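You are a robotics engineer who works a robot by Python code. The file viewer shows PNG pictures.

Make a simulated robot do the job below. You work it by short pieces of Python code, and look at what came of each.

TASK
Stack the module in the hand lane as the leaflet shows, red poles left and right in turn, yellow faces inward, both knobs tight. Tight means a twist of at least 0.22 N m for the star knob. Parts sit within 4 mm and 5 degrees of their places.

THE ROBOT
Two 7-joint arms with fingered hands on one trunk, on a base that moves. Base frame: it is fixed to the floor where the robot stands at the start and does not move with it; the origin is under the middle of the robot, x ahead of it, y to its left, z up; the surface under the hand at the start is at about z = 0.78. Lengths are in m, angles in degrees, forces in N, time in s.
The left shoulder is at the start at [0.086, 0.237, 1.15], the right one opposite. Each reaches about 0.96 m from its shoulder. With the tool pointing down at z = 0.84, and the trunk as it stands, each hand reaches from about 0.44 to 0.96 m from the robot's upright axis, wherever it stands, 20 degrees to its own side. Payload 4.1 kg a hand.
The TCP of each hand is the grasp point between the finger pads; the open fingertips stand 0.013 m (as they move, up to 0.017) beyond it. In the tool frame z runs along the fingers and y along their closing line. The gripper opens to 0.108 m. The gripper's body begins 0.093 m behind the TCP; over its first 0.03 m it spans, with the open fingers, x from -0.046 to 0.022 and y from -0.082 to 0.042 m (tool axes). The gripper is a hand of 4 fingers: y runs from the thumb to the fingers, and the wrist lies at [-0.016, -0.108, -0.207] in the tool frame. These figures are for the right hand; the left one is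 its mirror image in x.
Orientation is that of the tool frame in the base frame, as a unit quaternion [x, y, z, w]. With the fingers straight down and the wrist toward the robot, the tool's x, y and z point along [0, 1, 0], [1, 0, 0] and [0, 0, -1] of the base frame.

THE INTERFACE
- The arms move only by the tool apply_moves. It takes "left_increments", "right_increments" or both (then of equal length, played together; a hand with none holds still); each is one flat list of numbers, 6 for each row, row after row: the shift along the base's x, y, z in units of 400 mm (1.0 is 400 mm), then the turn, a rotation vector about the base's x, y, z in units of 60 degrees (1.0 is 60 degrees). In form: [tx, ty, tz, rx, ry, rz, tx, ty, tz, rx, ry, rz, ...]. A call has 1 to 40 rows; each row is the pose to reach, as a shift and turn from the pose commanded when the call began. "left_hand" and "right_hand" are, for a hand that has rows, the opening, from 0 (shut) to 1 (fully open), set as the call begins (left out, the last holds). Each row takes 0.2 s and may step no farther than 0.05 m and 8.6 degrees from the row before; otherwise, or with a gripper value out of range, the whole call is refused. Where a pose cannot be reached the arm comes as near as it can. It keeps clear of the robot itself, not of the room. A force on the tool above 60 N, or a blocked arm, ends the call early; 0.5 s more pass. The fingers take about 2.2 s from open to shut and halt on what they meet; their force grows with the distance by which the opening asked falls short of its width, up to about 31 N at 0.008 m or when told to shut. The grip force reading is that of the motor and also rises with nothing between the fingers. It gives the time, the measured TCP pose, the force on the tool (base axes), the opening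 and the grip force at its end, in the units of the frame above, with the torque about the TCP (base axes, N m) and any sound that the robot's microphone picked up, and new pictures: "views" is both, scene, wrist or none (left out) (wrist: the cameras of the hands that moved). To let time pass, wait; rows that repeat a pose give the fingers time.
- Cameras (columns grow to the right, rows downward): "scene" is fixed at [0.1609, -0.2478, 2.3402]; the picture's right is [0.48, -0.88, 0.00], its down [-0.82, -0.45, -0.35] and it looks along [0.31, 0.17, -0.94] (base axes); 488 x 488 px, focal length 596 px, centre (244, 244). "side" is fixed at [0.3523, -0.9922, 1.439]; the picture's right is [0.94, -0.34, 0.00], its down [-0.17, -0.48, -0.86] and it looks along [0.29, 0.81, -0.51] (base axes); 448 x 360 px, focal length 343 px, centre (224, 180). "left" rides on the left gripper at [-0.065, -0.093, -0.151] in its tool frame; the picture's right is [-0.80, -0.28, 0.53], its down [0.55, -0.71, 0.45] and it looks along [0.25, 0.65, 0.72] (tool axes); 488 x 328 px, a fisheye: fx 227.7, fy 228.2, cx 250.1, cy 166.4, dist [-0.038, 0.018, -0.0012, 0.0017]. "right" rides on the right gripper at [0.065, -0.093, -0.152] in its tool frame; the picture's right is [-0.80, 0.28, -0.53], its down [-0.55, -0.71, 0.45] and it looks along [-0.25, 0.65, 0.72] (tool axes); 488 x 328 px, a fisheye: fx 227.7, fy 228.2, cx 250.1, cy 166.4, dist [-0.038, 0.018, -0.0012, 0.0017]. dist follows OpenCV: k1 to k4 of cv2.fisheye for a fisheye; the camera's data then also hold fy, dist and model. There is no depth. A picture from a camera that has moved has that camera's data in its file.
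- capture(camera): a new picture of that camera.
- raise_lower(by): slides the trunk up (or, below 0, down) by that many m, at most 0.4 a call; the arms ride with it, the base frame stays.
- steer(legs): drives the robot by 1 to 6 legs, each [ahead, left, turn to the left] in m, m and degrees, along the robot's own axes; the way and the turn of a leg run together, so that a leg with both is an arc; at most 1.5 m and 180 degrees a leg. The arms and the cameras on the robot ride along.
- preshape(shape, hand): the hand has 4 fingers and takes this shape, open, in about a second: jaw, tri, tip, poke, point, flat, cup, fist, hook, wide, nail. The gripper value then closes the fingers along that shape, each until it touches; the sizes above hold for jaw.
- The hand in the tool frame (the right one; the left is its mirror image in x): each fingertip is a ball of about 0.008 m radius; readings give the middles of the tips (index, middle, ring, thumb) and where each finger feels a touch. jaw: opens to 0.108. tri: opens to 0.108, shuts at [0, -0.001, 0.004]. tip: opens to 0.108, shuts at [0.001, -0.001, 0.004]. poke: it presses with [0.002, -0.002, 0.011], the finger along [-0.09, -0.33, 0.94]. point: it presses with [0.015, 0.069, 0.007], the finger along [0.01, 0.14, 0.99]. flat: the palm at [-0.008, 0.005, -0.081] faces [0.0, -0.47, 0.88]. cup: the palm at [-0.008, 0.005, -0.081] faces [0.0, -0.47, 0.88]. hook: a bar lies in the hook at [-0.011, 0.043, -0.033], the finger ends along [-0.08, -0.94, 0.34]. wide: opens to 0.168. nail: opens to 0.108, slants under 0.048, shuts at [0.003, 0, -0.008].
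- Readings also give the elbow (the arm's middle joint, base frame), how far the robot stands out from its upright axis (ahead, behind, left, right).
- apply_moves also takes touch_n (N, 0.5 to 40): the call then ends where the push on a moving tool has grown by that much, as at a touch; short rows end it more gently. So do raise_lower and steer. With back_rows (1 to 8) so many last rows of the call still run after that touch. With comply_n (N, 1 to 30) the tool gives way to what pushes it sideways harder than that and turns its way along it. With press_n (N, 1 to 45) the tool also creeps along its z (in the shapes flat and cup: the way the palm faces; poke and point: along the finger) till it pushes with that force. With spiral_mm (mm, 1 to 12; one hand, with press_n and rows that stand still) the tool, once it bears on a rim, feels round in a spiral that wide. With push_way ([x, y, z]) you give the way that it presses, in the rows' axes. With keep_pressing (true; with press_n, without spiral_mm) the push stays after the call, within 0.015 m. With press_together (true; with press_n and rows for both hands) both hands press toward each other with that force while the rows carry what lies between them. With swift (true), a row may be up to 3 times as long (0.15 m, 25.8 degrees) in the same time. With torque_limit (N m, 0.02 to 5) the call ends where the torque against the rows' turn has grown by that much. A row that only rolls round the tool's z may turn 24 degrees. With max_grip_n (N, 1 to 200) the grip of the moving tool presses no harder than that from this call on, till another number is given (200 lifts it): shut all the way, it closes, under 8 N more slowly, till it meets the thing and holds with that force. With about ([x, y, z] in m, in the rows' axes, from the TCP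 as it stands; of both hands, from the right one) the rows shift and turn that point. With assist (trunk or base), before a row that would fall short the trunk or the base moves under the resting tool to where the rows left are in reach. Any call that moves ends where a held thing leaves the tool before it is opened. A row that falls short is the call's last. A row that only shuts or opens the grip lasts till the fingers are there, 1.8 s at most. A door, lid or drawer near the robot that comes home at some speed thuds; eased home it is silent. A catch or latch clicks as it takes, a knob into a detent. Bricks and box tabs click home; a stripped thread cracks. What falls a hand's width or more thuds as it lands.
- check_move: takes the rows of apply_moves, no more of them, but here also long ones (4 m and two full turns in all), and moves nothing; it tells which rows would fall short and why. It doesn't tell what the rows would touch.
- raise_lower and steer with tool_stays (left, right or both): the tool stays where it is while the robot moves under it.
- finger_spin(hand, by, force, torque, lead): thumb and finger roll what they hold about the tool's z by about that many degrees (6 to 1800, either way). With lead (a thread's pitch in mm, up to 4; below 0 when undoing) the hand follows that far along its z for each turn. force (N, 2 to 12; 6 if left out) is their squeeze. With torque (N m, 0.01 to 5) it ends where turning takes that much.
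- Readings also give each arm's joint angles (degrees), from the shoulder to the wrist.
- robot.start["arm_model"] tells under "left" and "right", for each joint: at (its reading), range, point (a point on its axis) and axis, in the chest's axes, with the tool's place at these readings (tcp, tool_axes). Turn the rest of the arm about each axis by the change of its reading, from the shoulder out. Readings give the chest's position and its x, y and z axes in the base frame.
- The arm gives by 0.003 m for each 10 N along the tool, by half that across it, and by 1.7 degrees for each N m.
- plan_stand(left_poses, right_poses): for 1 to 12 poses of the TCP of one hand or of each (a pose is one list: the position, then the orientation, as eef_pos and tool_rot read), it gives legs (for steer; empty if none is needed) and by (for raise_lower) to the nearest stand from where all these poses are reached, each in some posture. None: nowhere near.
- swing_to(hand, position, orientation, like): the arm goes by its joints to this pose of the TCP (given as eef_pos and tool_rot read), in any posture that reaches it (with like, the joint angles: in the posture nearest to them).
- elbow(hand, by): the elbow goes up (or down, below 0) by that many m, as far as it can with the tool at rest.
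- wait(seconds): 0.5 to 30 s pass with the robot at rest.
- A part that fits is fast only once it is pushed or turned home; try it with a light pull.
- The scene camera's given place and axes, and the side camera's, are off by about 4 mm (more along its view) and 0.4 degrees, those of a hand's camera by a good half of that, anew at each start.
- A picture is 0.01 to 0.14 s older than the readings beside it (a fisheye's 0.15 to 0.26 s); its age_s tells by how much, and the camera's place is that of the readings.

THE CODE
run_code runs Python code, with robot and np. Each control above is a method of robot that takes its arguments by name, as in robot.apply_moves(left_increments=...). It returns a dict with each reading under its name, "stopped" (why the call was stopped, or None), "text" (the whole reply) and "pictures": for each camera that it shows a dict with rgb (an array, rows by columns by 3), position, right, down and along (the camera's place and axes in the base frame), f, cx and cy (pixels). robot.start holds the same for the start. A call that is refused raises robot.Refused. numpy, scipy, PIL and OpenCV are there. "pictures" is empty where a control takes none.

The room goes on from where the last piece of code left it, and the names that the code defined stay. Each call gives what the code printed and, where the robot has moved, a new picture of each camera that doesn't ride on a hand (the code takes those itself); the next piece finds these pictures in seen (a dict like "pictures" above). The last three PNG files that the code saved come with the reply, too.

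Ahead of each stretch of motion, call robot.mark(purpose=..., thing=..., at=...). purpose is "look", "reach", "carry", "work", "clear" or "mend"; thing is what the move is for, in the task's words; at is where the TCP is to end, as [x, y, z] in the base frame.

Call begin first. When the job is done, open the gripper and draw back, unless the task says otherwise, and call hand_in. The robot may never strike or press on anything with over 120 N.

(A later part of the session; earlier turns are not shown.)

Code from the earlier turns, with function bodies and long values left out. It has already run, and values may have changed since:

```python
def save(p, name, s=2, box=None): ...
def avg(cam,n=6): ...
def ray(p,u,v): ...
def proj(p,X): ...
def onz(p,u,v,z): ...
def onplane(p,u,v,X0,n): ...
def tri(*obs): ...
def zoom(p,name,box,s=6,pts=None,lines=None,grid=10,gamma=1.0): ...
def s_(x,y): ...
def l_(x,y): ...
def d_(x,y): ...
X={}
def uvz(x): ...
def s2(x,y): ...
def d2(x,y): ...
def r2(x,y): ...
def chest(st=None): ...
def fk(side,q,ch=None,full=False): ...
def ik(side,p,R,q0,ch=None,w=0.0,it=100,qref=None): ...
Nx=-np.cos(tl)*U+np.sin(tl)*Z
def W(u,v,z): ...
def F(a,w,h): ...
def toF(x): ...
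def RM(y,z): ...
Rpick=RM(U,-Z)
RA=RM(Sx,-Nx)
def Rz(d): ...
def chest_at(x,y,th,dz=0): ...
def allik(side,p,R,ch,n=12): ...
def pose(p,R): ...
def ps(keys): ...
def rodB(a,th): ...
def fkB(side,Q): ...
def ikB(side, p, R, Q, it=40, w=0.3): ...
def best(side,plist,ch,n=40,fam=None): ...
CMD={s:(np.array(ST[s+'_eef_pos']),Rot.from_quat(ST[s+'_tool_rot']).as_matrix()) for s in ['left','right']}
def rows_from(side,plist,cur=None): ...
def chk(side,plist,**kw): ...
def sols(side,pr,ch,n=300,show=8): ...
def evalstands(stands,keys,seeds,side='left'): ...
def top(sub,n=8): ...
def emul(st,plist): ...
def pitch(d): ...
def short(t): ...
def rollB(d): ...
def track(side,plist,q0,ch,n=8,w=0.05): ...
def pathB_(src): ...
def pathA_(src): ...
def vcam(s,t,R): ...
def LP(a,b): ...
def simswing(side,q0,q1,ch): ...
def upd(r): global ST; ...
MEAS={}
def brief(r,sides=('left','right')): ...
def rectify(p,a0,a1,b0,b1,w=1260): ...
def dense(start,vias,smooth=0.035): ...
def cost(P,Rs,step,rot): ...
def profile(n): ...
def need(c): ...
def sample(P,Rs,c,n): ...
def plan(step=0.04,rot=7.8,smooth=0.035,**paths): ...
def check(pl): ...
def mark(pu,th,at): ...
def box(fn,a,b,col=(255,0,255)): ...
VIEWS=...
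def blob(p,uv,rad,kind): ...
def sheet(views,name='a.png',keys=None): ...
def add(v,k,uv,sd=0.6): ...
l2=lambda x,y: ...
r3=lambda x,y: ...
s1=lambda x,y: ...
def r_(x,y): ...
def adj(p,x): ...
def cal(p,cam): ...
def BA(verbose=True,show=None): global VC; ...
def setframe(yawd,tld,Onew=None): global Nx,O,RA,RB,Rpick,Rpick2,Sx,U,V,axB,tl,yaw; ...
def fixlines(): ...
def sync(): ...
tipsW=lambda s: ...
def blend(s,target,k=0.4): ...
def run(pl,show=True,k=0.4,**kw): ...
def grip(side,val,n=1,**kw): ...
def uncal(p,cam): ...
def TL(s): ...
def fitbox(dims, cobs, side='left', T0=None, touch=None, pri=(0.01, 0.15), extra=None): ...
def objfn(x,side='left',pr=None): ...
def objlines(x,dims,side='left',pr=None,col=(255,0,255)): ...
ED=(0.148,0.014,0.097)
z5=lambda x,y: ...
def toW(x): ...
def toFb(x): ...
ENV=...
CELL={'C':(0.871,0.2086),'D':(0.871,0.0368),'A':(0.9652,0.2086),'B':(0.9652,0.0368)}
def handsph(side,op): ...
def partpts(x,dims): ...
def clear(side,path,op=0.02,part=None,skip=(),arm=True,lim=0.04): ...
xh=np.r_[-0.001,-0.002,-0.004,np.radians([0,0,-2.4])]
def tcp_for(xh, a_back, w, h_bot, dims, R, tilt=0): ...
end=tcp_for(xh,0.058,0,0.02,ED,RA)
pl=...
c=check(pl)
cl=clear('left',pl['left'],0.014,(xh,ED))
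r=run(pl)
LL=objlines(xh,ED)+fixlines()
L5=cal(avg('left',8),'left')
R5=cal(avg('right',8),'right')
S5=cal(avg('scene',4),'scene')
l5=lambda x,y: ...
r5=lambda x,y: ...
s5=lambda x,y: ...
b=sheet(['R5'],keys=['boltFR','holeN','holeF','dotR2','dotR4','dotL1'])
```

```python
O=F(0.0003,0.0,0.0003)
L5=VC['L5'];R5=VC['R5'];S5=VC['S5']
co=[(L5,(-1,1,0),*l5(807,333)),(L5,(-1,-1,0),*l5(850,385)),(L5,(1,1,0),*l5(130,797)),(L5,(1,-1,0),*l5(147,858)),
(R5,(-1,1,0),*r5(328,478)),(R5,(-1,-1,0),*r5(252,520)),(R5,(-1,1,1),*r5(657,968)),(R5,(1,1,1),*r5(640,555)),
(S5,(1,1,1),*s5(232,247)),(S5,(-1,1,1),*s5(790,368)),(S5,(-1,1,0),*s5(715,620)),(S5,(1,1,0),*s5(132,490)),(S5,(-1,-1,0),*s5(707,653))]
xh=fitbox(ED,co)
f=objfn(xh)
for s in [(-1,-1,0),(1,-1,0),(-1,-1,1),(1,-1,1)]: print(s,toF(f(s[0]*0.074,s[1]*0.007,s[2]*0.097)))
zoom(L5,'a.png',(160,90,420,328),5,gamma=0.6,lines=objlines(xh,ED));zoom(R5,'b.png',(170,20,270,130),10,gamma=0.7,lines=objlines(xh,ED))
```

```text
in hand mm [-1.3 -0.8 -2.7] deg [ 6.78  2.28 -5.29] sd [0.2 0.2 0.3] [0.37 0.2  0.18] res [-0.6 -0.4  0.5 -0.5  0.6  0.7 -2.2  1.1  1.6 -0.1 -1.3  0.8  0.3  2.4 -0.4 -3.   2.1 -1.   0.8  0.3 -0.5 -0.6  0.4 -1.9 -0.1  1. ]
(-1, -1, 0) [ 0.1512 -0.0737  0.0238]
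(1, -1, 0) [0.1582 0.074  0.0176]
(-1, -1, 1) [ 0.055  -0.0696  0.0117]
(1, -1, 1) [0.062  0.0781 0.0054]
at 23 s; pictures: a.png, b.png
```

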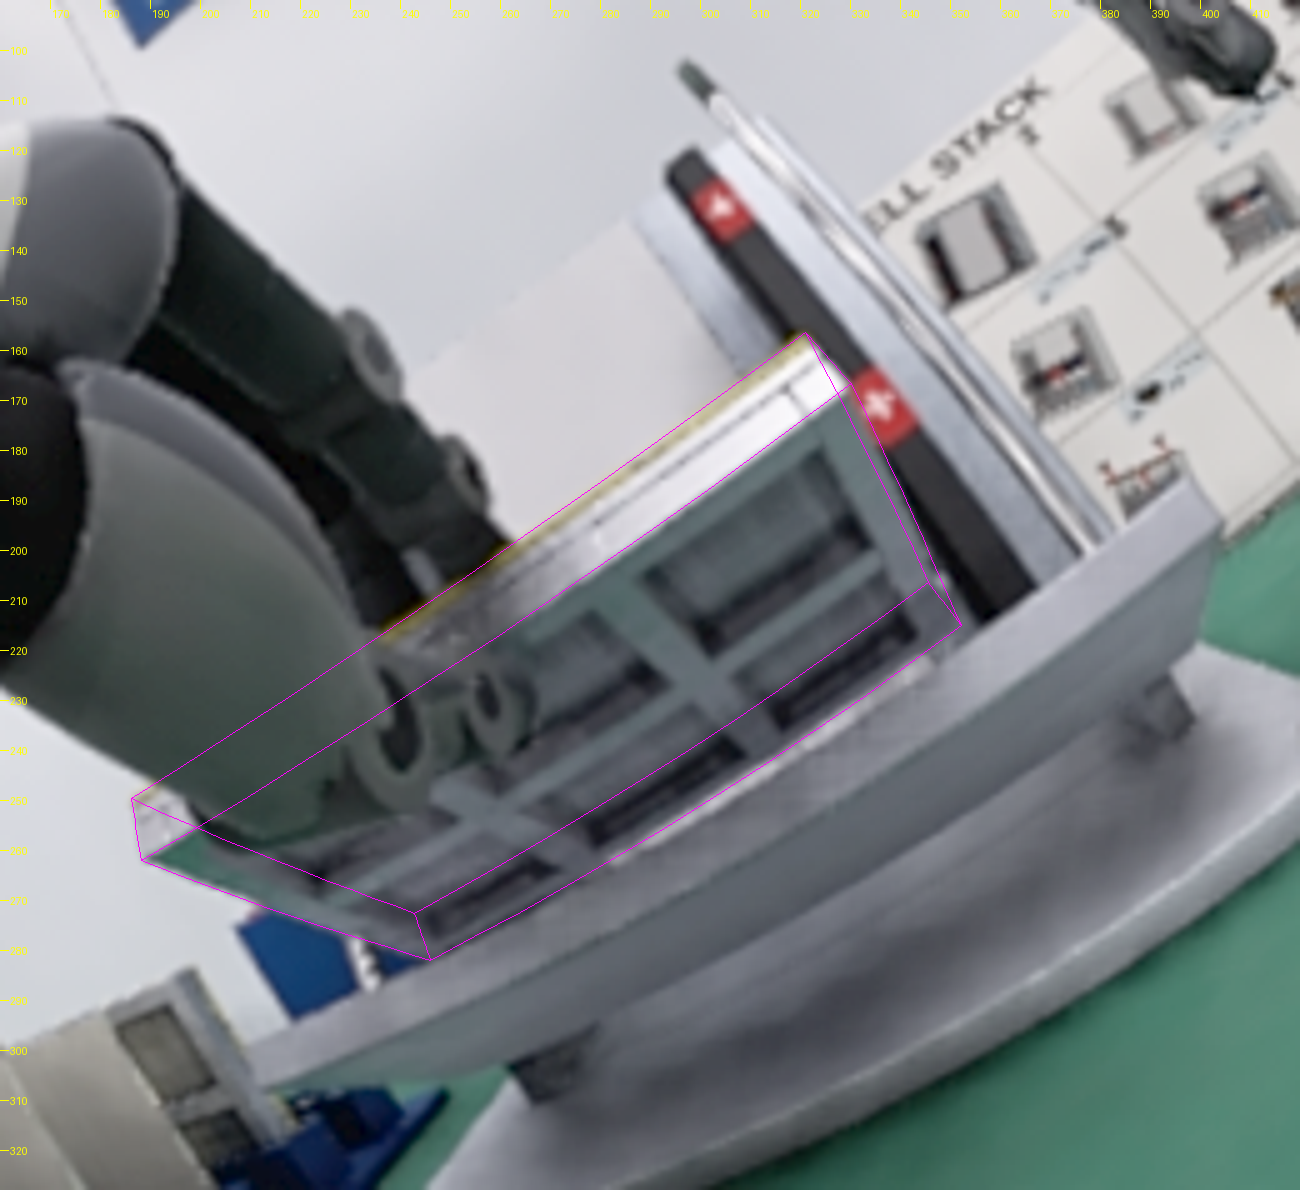

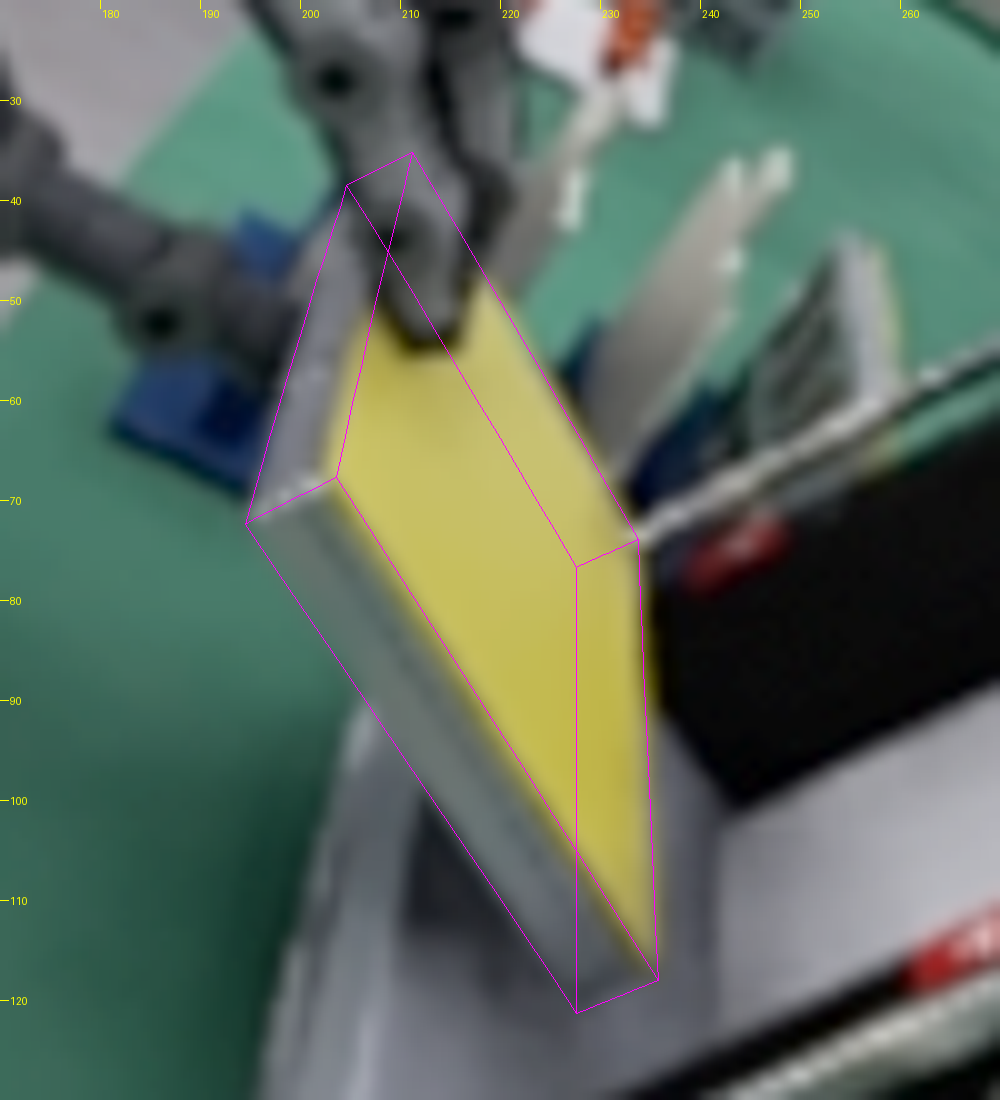

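```python
v1=tcp_for(xh,0.052,0,0.006,ED,RA,tilt=-2);v2=tcp_for(xh,0.02,0,0.0025,ED,RA,tilt=-1);v3=tcp_for(xh,0.001,0,0.0005,ED,RA,tilt=-0.5)
pl=plan(left=[v1,v2,v3],step=0.008,rot=2.5,smooth=0.006)
c=check(pl);cl=clear('left',pl['left'],0.014,(xh,ED),lim=0.03);print(len(pl['left']),c,cl)
assert c.startswith('every')
mark('carry','first end plate',v3[0])
r=run(pl,touch_n=5)
def corners(x,dims):
    f=objfn(x)
    for s in [(-1,-1,0),(1,-1,0),(-1,-1,1),(1,-1,1)]: print(s,(toF(f(s[0]*dims[0]/2,s[1]*dims[1]/2,s[2]*dims[2]))*1000).round(1))
corners(xh,ED)
def look(lines=None,lb=(160,90,420,328),rb=(170,20,330,170),rs=7):
    global Lc,Rc,Sc
    Lc=cal(avg('left',4),'left');Rc=cal(avg('right',4),'right');Sc=cal(avg('scene',3),'scene')
    zoom(Lc,'a.png',lb,4.5,gamma=0.6,lines=lines);zoom(Rc,'b.png',rb,rs,gamma=0.7,lines=lines);zoom(Sc,'c.png',(170,190,290,320),8,lines=lines)
look(objlines(xh,ED))
```

```text
11 every row is in reach {'hand-floor': (np.float64(-0.8), np.float64(1.0)), 'part-floor': (np.float64(0.6), np.float64(1.0)), 'part-back': (np.float64(10.9), np.float64(1.0)), 'part-white': (np.float64(1.9), np.float64(1.0)), 'part-gL': (np.float64(5.0), np.float64(0.5)), 'part-gR': (np.float64(5.0), np.float64(0.86)), 'part-rodL': (np.float64(24.1), np.float64(0.0)), 'part-rodR': (np.float64(27.0), np.float64(1.0)), 'q_end': [2.0, 3.0, -62.0, 56.0, -109.0, -90.0, 124.0], 'minmargin': 19}
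t 26.6 stopped stopped in row 11 (left hand): the force on the tool changed by as much as was asked; the commanded pose now lies on the row's line, as far along as the tool got base [0.0745, 0.0692, -10.0] chest [0.0786, 0.0687, 1.3981]
  left uvz [ 0.5034 -0.0821  0.8835] F [0.1004 0.0008 0.0115] force [-0.2, 0.0, -3.3] tq [-0.04, 0.09, 0.03] w 0.0038 gf 31.1 q [6.3, 5.4, -72.8, 57.1, -99.1, -96.4, 121.7]
  extra {'left_touch': [[-0.0091, 0.0042, 0.0037], [0.0094, 0.0023, 0.0044], [0.0273, 0.0024, 0.0006], [-0.0002, -0.0095, 0.0032]], "left joints allow a turn about the tool's z of": [200.0, -30.0], 'stopped in row 11 (left hand)': "the force on the tool changed by as much as was asked; the commanded pose now lies on the row's line, as far along as the tool got"}
  err left [-3.6 -1.   3.9] [ 0.16  0.14 -0.17]
(-1, -1, 0) [103.2 -74.3   3. ]
(1, -1, 0) [103.   73.7   3.6]
(-1, -1, 1) [  6.2 -74.4   2. ]
(1, -1, 1) [ 6.  73.6  2.6]
at 27 s; pictures: scene, side, a.png, b.png, c.png
```

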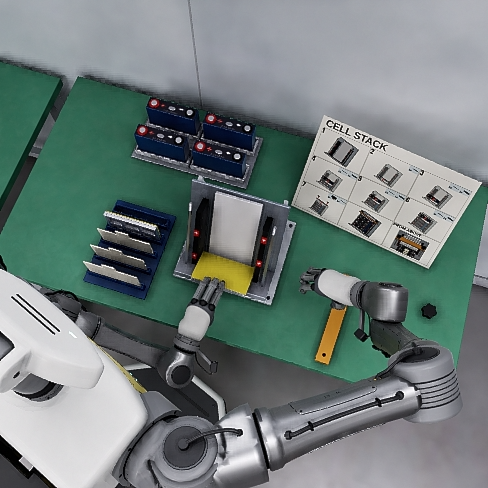

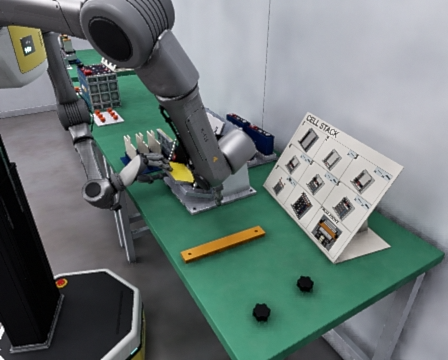

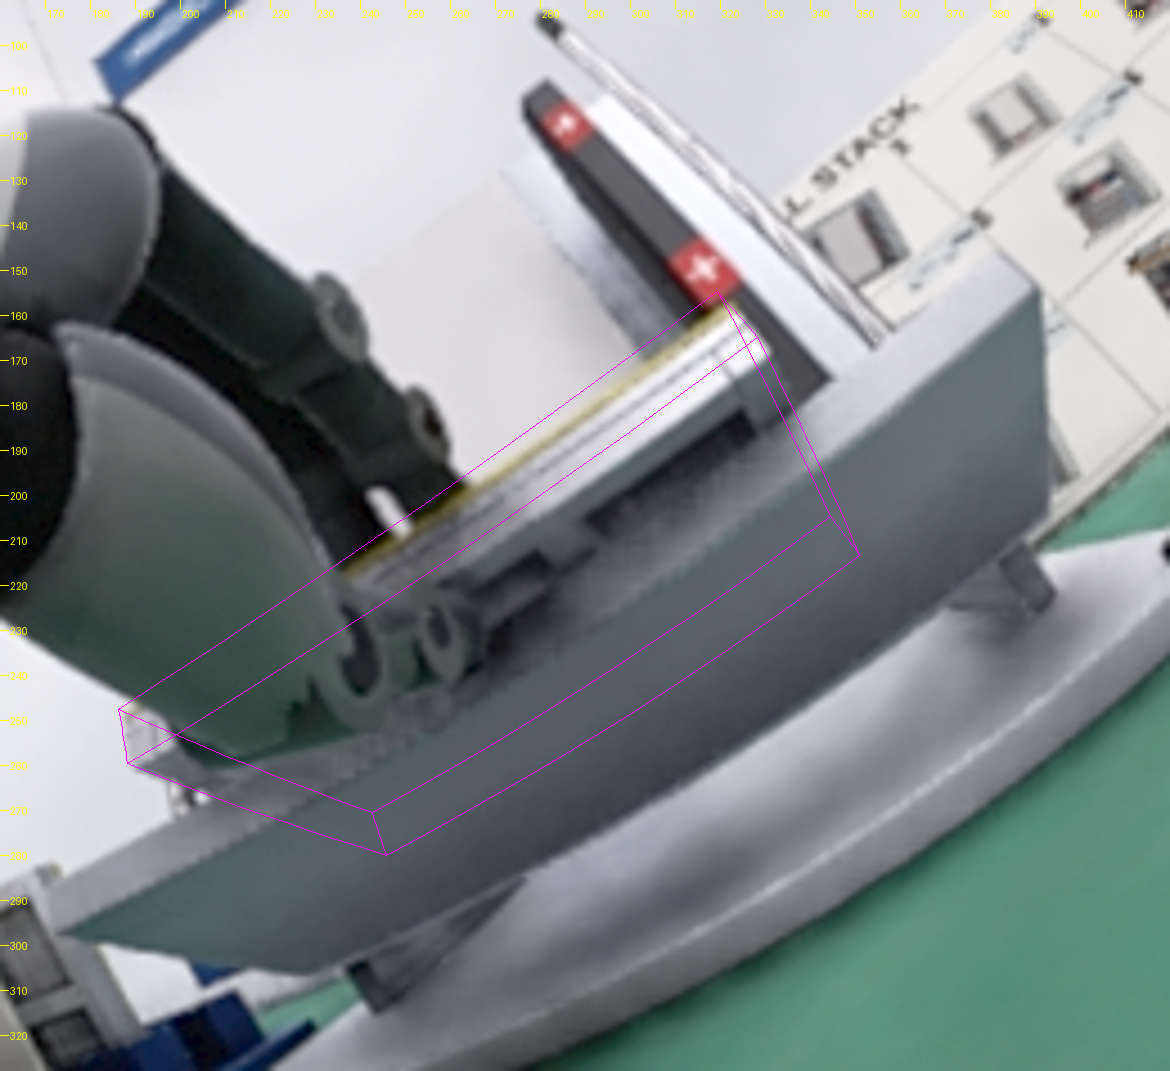

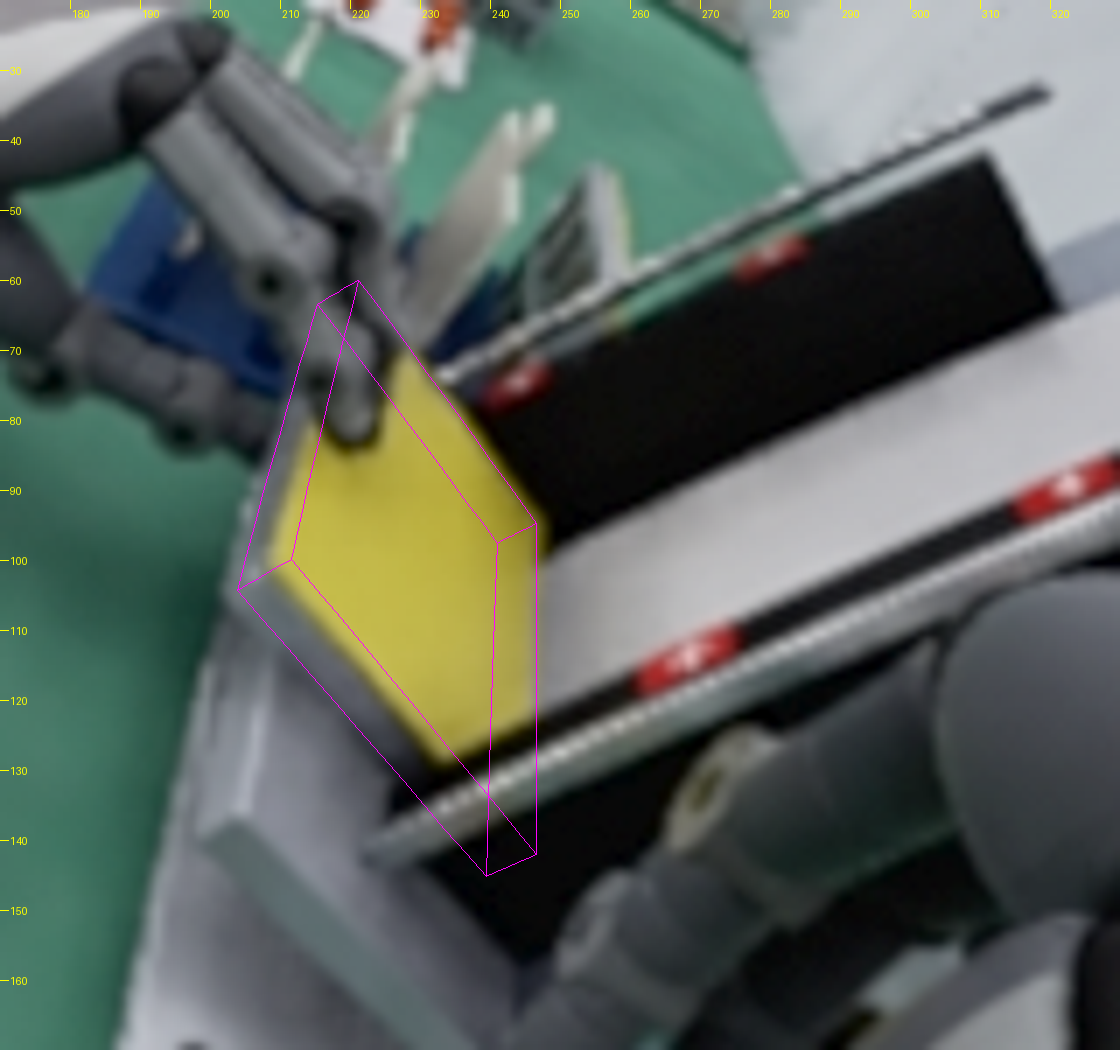

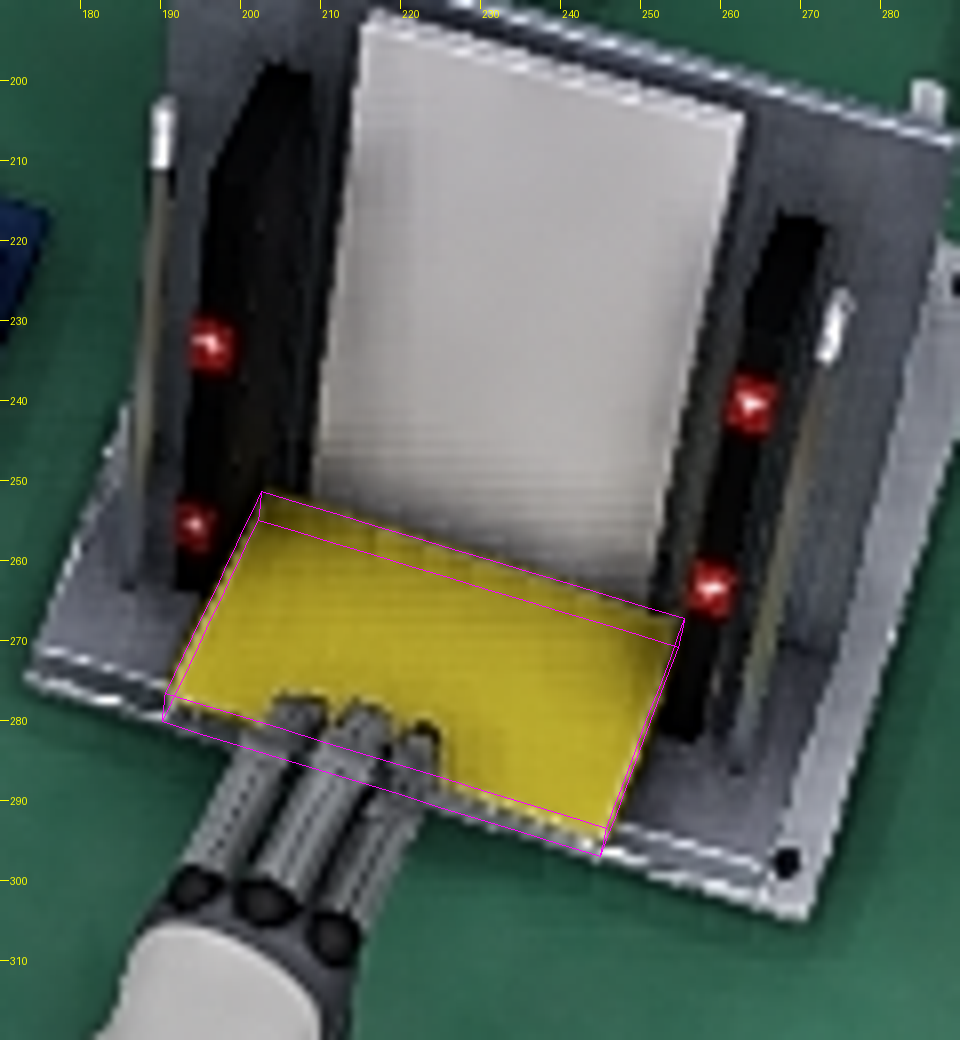

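```python
mark('clear','first end plate',MEAS['left'][0])
r=grip('left',0.27,n=1)
print(r.get('left_touch'))
def seat(dims,h0,a0=0,w0=0,col=(255,0,255)): return box(F,(a0,w0-dims[0]/2,h0),(a0+dims[2],w0+dims[0]/2,h0+dims[1]),col)
look(seat(ED,0))
```

```text
t 28.3 stopped None base [0.0745, 0.0692, -10.0] chest [0.0781, 0.0687, 1.3982]
  left uvz [ 0.5028 -0.0817  0.8817] F [0.1001 0.0012 0.0097] force [-0.7, 0.0, -0.7] tq [0.0, 0.02, -0.01] w 0.0325 gf 0.0 q [6.3, 5.5, -72.8, 56.8, -99.2, -96.5, 121.8]
  extra {'left_mean force': [-1.12, -0.49, -0.27], 'left_touch': [None, None, None, [0.0021, -0.0272, 0.011]], 'right_mean force': [0.13, -0.14, 0.03], "left joints allow a turn about the tool's z of": [200.0, -30.0]}
  tips [[-0.0087, 0.0226, 0.0043], [0.0091, 0.0221, 0.0036], [0.0278, 0.0234, 0.0002], [0.002, -0.0262, 0.0026]]
[None, None, None, [0.0021, -0.0272, 0.011]]
at 28 s; pictures: scene, side, a.png, b.png, c.png
```

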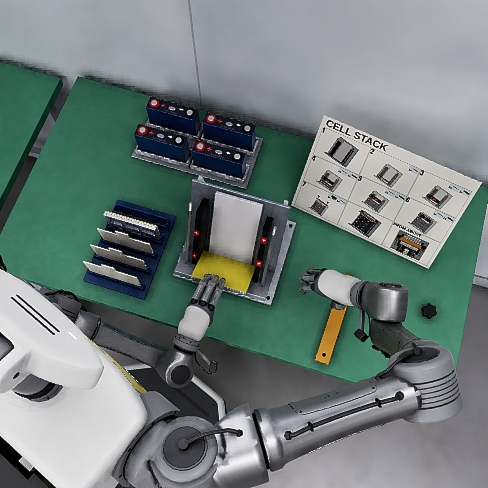

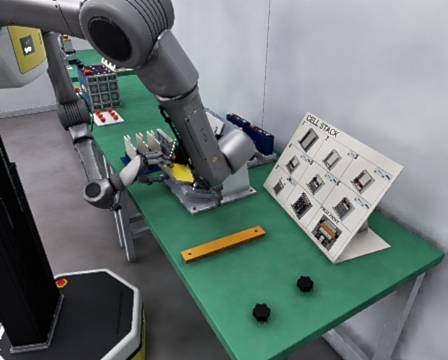

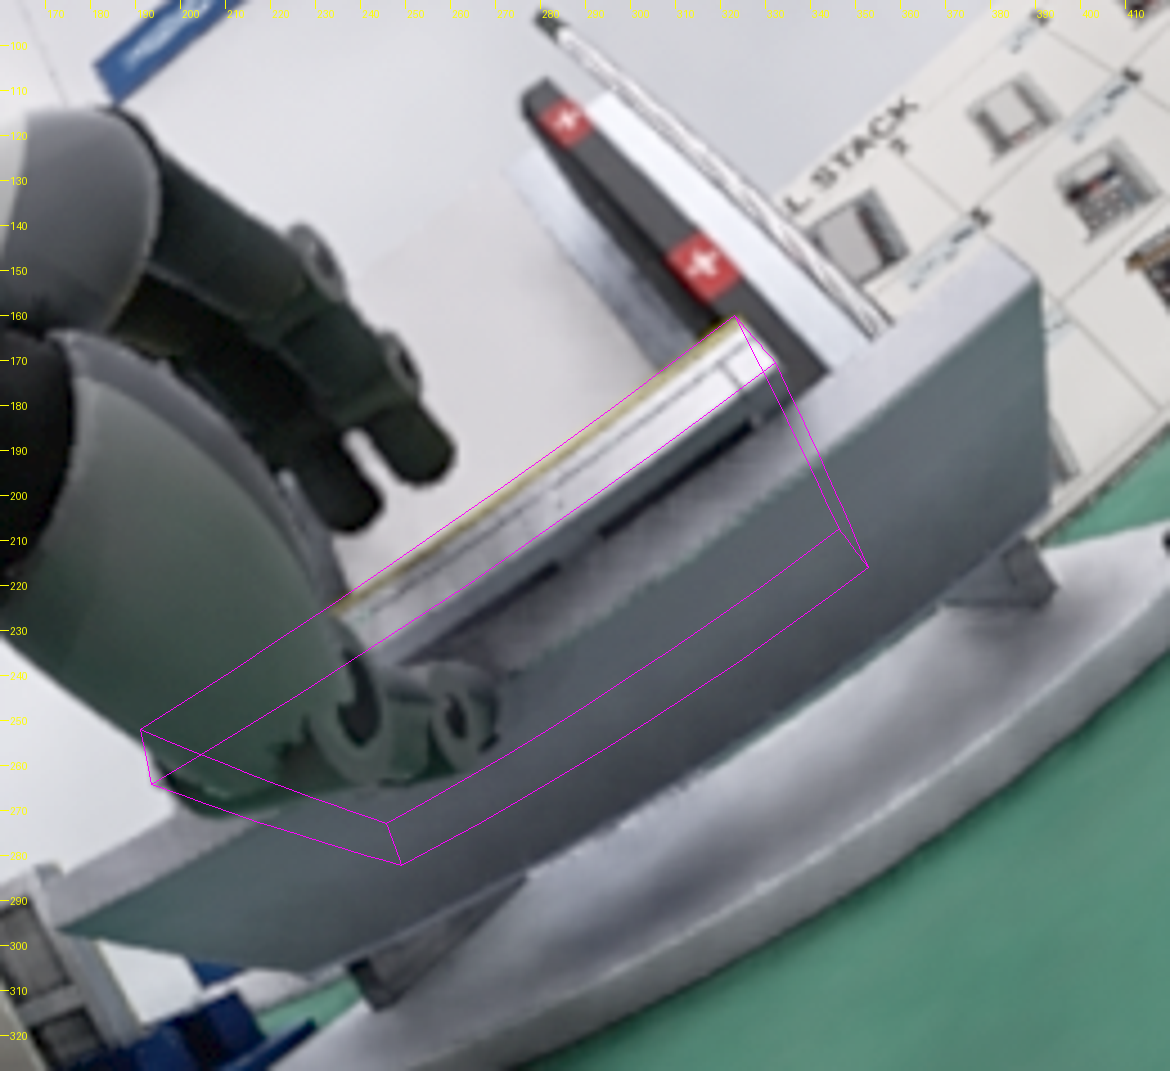

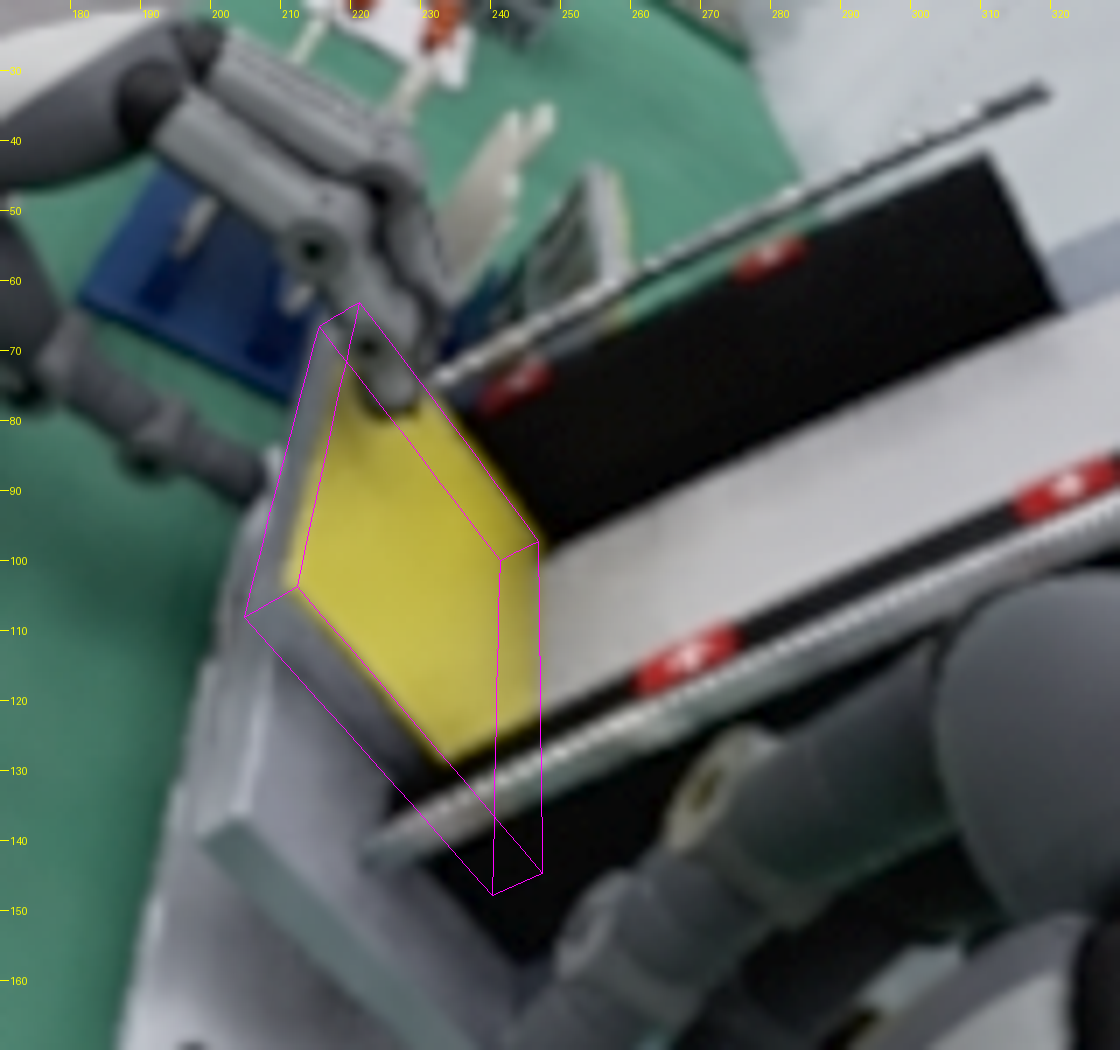

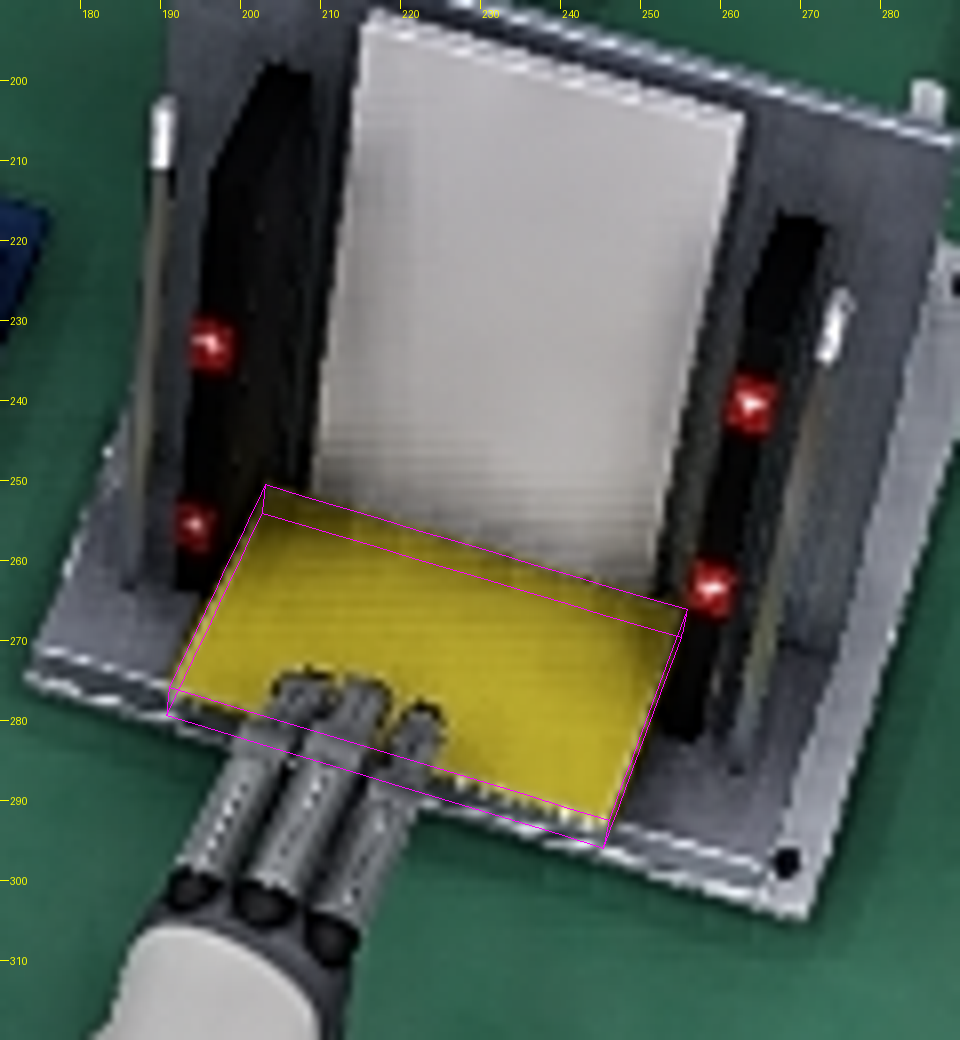

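```python
ENV['stack']=('F',(0,-0.074,0),(0.097,0.074,0.014))
sync()
p0,R0_=CMD['left']
tC=W(0.871,0.2086,0.93)
pl=plan(left=[(p0+0.045*Nx,R0_),(F(0.165,0.09,0.12),pitch(-15)@RA),(W(0.6,0.2,1.0),pitch(22)@Rpick),(W(0.8,0.2086,0.99),Rpick),(tC,Rpick)],smooth=0.022)
c=check(pl);cl=clear('left',pl['left'],0.06,None);print(len(pl['left']),c,cl)
assert c.startswith('every')
mark('reach','first cell',W(0.871,0.2086,0.875))
r=run(pl,left_hand=0.62)
r=upd(robot.preshape(shape='tri',hand='left'));brief(r,['left']);print(r['left_fingertips'])
CD=(0.148,0.040,0.097)
def celllines(k,top=0.8845): u,v=CELL[k];return box(W,(u-0.02,v-0.074,top-0.097),(u+0.02,v+0.074,top))
L6=cal(avg('left',6),'left');R6=cal(avg('right',6),'right');S6=cal(avg('scene',4),'scene')
zoom(L6,'a.png',(170,50,450,328),4.5,gamma=0.6,lines=sum([celllines(k) for k in CELL],[]),pts=tipsW('left'));zoom(R6,'b.png',(170,20,330,170),7,gamma=0.7,lines=seat(ED,0))
```

```text
19 every row is in reach {'hand-floor': (np.float64(11.2), np.float64(0.0)), 'hand-C': (np.float64(32.2), np.float64(1.0)), 'hand-stack': (np.float64(19.2), np.float64(0.01)), 'q_end': [23.0, 44.0, -33.0, 86.0, 19.0, -62.0, 57.0], 'minmargin': 12}
t 33.3 stopped None base [0.0745, 0.0691, -10.0] chest [0.0793, 0.07, 1.3983]
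  left uvz [0.8719 0.2072 0.9299] F [-0.215   0.29    0.2077] force [0.0, -0.1, -0.2] tq [0.01, -0.03, 0.0] w 0.0683 gf 0.1 q [25.4, 48.5, -40.0, 88.5, 21.1, -60.8, 63.3]
  extra {"left joints allow a turn about the tool's z of": [110.0, -110.0]}
  err left [ 1.2 -1.2 -0.1] [-0.02  0.16 -0.03]
t 34.2 stopped None base [0.0745, 0.0692, -10.0] chest [0.0794, 0.0701, 1.3983]
  left uvz [0.872  0.2071 0.93  ] F [-0.2151  0.29    0.2078] force [-0.1, -0.1, 0.0] tq [-0.01, -0.01, -0.05] w 0.1054 gf 0.1 q [25.4, 48.5, -40.0, 88.5, 21.1, -60.8, 63.3]
[[-0.0093, 0.0577, 0.0053], [0.0103, 0.0607, 0.0041], [0.0282, -0.0069, -0.0551], [0.007, -0.06, 0.0019]]
at 34 s; pictures: scene, side, a.png, b.png
```

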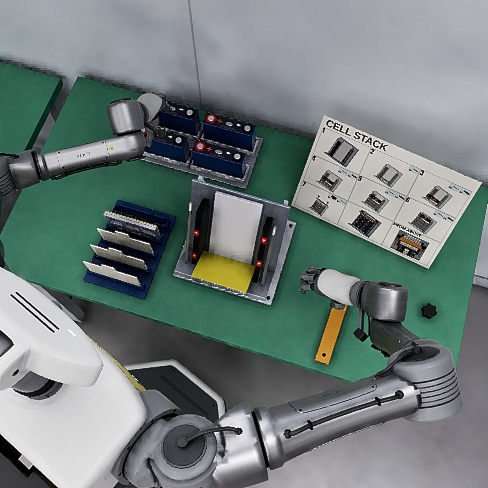

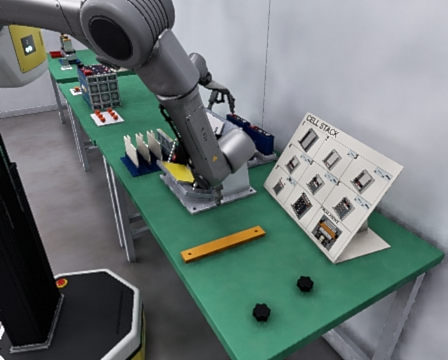

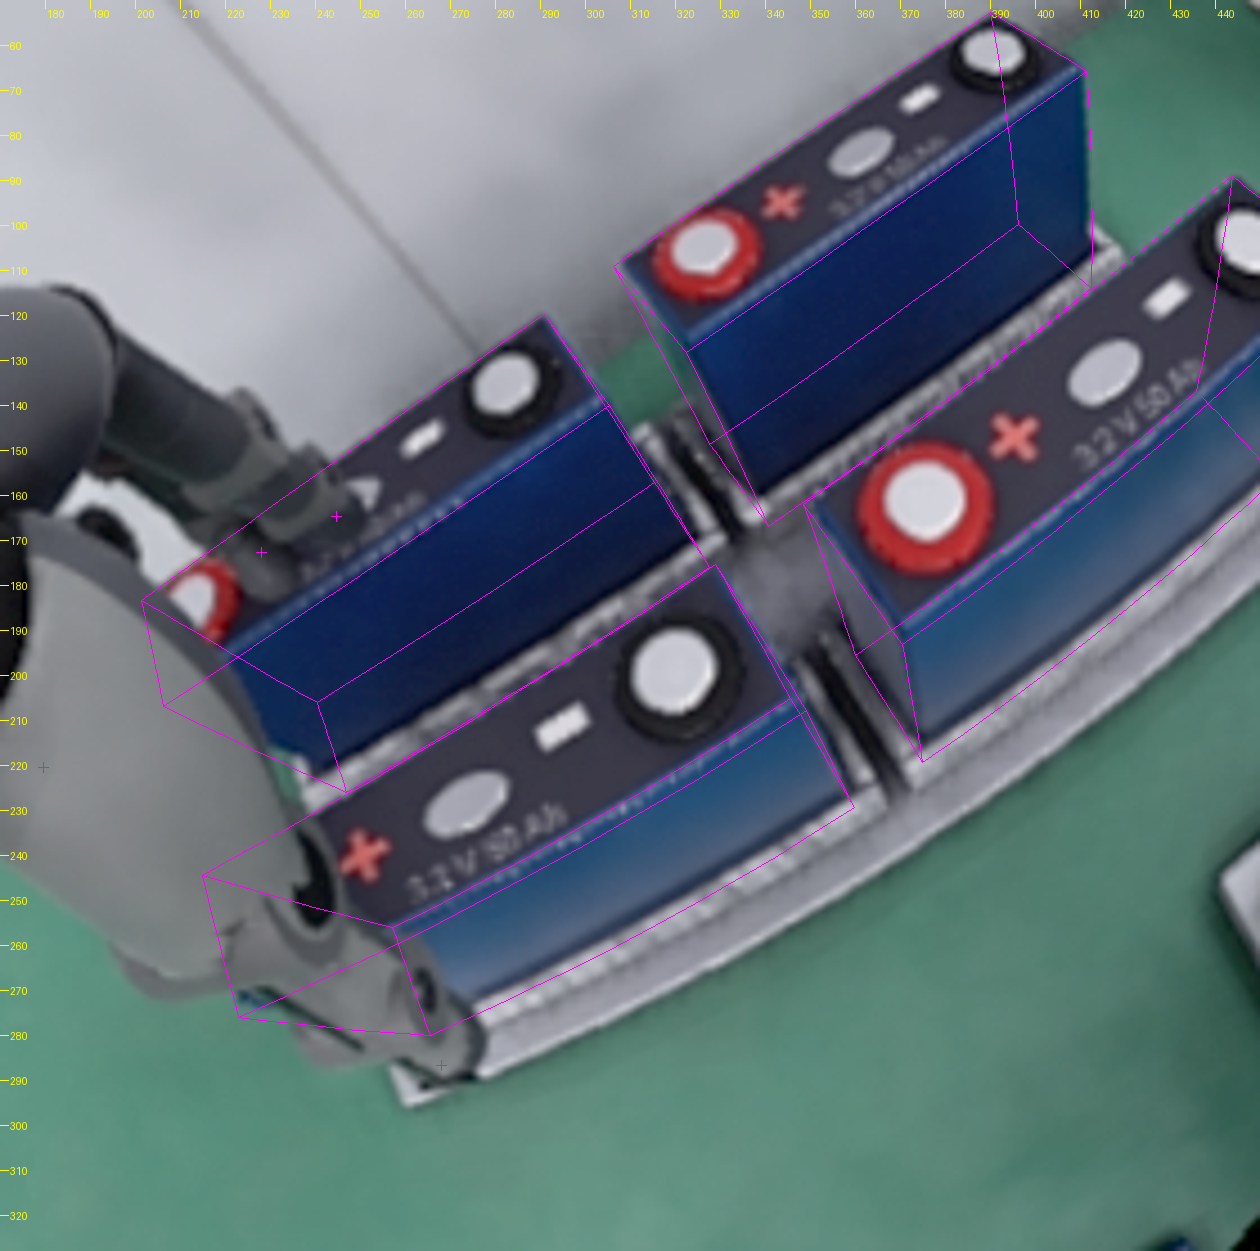

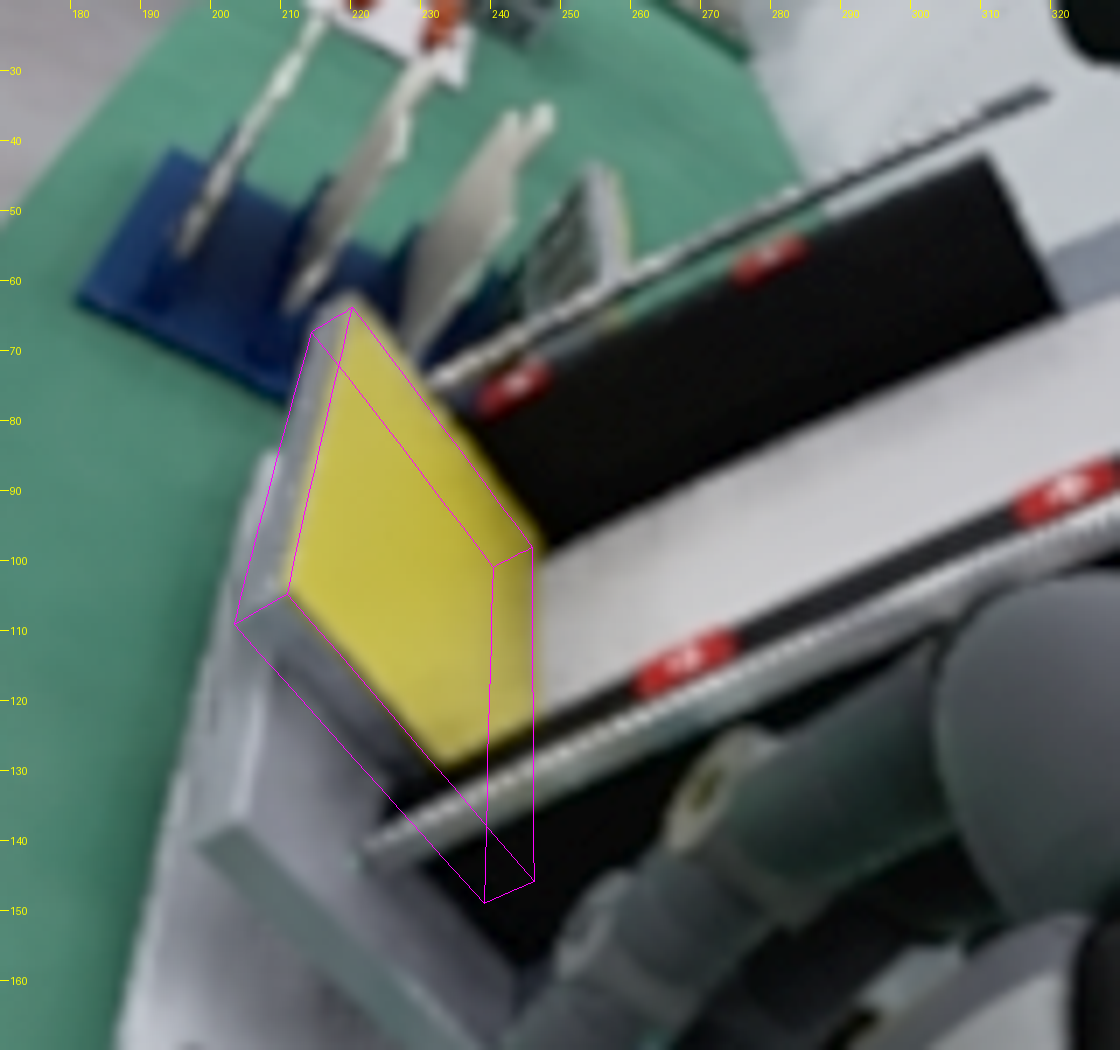

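```python
CD=(0.148,0.0385,0.097)
tg=W(0.873,0.207,0.8705)
r=run(plan(left=[(tg,Rpick)],step=0.014),left_hand=0.56)
r=grip('left',0.0,n=1);print(r.get('left_touch'))
```

```text
t 36.8 stopped None base [0.0745, 0.0691, -10.0] chest [0.0794, 0.07, 1.3982]
  left uvz [0.8724 0.2091 0.8701] F [-0.2405  0.292   0.1536] force [0.6, -0.2, 0.0] tq [-0.01, -0.02, 0.02] w 0.06 gf 0.0 q [24.7, 44.4, -42.4, 79.4, 17.5, -53.3, 64.1]
  extra {"left joints allow a turn about the tool's z of": [40.0, -100.0]}
  err left [-1.   2.  -0.4] [-0.02  0.16 -0.03]
t 38.9 stopped None base [0.0744, 0.0692, -10.0] chest [0.0792, 0.0701, 1.3982]
  left uvz [0.8723 0.2089 0.8699] F [-0.2405  0.2918  0.1534] force [-0.8, -1.1, 0.3] tq [0.0, 0.02, 0.05] w 0.0271 gf 31.5 q [24.8, 44.3, -42.4, 79.3, 17.4, -53.3, 64.2]
  extra {'left_mean force': [-0.03, 0.27, 0.0], 'left_touch': [[-0.0099, 0.0178, 0.0044], [0.01, 0.0185, 0.0041], None, [0.0017, -0.0212, 0.0032]], 'right_mean force': [0.13, -0.07, -0.02], "left joints allow a turn about the tool's z of": [40.0, -100.0]}
  tips [[-0.0102, 0.0219, 0.0046], [0.0095, 0.0219, 0.0045], [0.0271, -0.0077, -0.0661], [0.0022, -0.0259, 0.0025]]
[[-0.0099, 0.0178, 0.0044], [0.01, 0.0185, 0.0041], None, [0.0017, -0.0212, 0.0032]]
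at 39 s; pictures: scene, side
```

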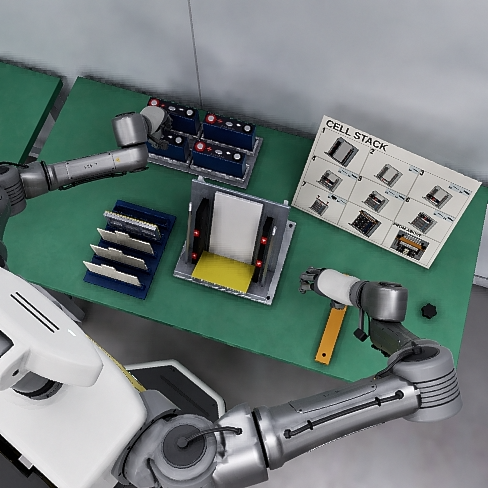

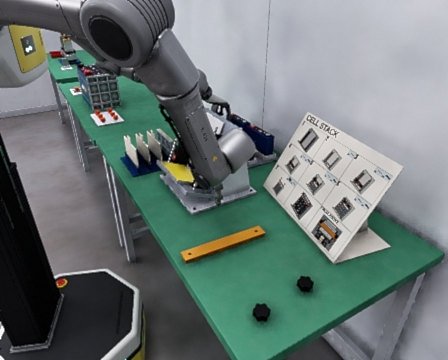

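```python
del ENV['C']
mark('carry','first cell',F(0.11,0,0.034))
p0,R0_=CMD['left']
r=run(plan(left=[(p0+[0,0,0.045],Rpick),(W(0.84,0.208,0.97),Rpick)],step=0.022,smooth=0.01))
print(r['left_fingertips'],r.get('left_touch'))
xh=np.r_[-0.0003,-0.0015,-0.0146,0,0,0]
L7=cal(avg('left',4),'left');zoom(L7,'a.png',(160,90,420,328),5,gamma=0.6,lines=objlines(xh,CD))
```

```text
t 41.5 stopped None base [0.0745, 0.0692, -10.0] chest [0.0833, 0.0717, 1.3984]
  left uvz [0.841  0.2085 0.9703] F [-0.1701  0.2914  0.2315] force [0.3, 0.9, -11.6] tq [-0.02, -0.01, 0.0] w 0.0254 gf 31.3 q [22.8, 52.9, -38.0, 100.6, 22.0, -68.0, 66.0]
  extra {'left_touch': [[-0.0089, 0.0166, 0.0045], [0.0099, 0.0176, 0.0045], None, [0.0022, -0.0214, 0.0032]], "left joints allow a turn about the tool's z of": [150.0, -120.0]}
  err left [0.9 0.7 0.3] [ 0.06  0.25 -0.03]
[[-0.0102, 0.0219, 0.0046], [0.0095, 0.0219, 0.0045], [0.0277, -0.0041, -0.0706], [0.0018, -0.027, 0.0035]] [[-0.0089, 0.0166, 0.0045], [0.0099, 0.0176, 0.0045], None, [0.0022, -0.0214, 0.0032]]
at 42 s; pictures: scene, side, a.png
```

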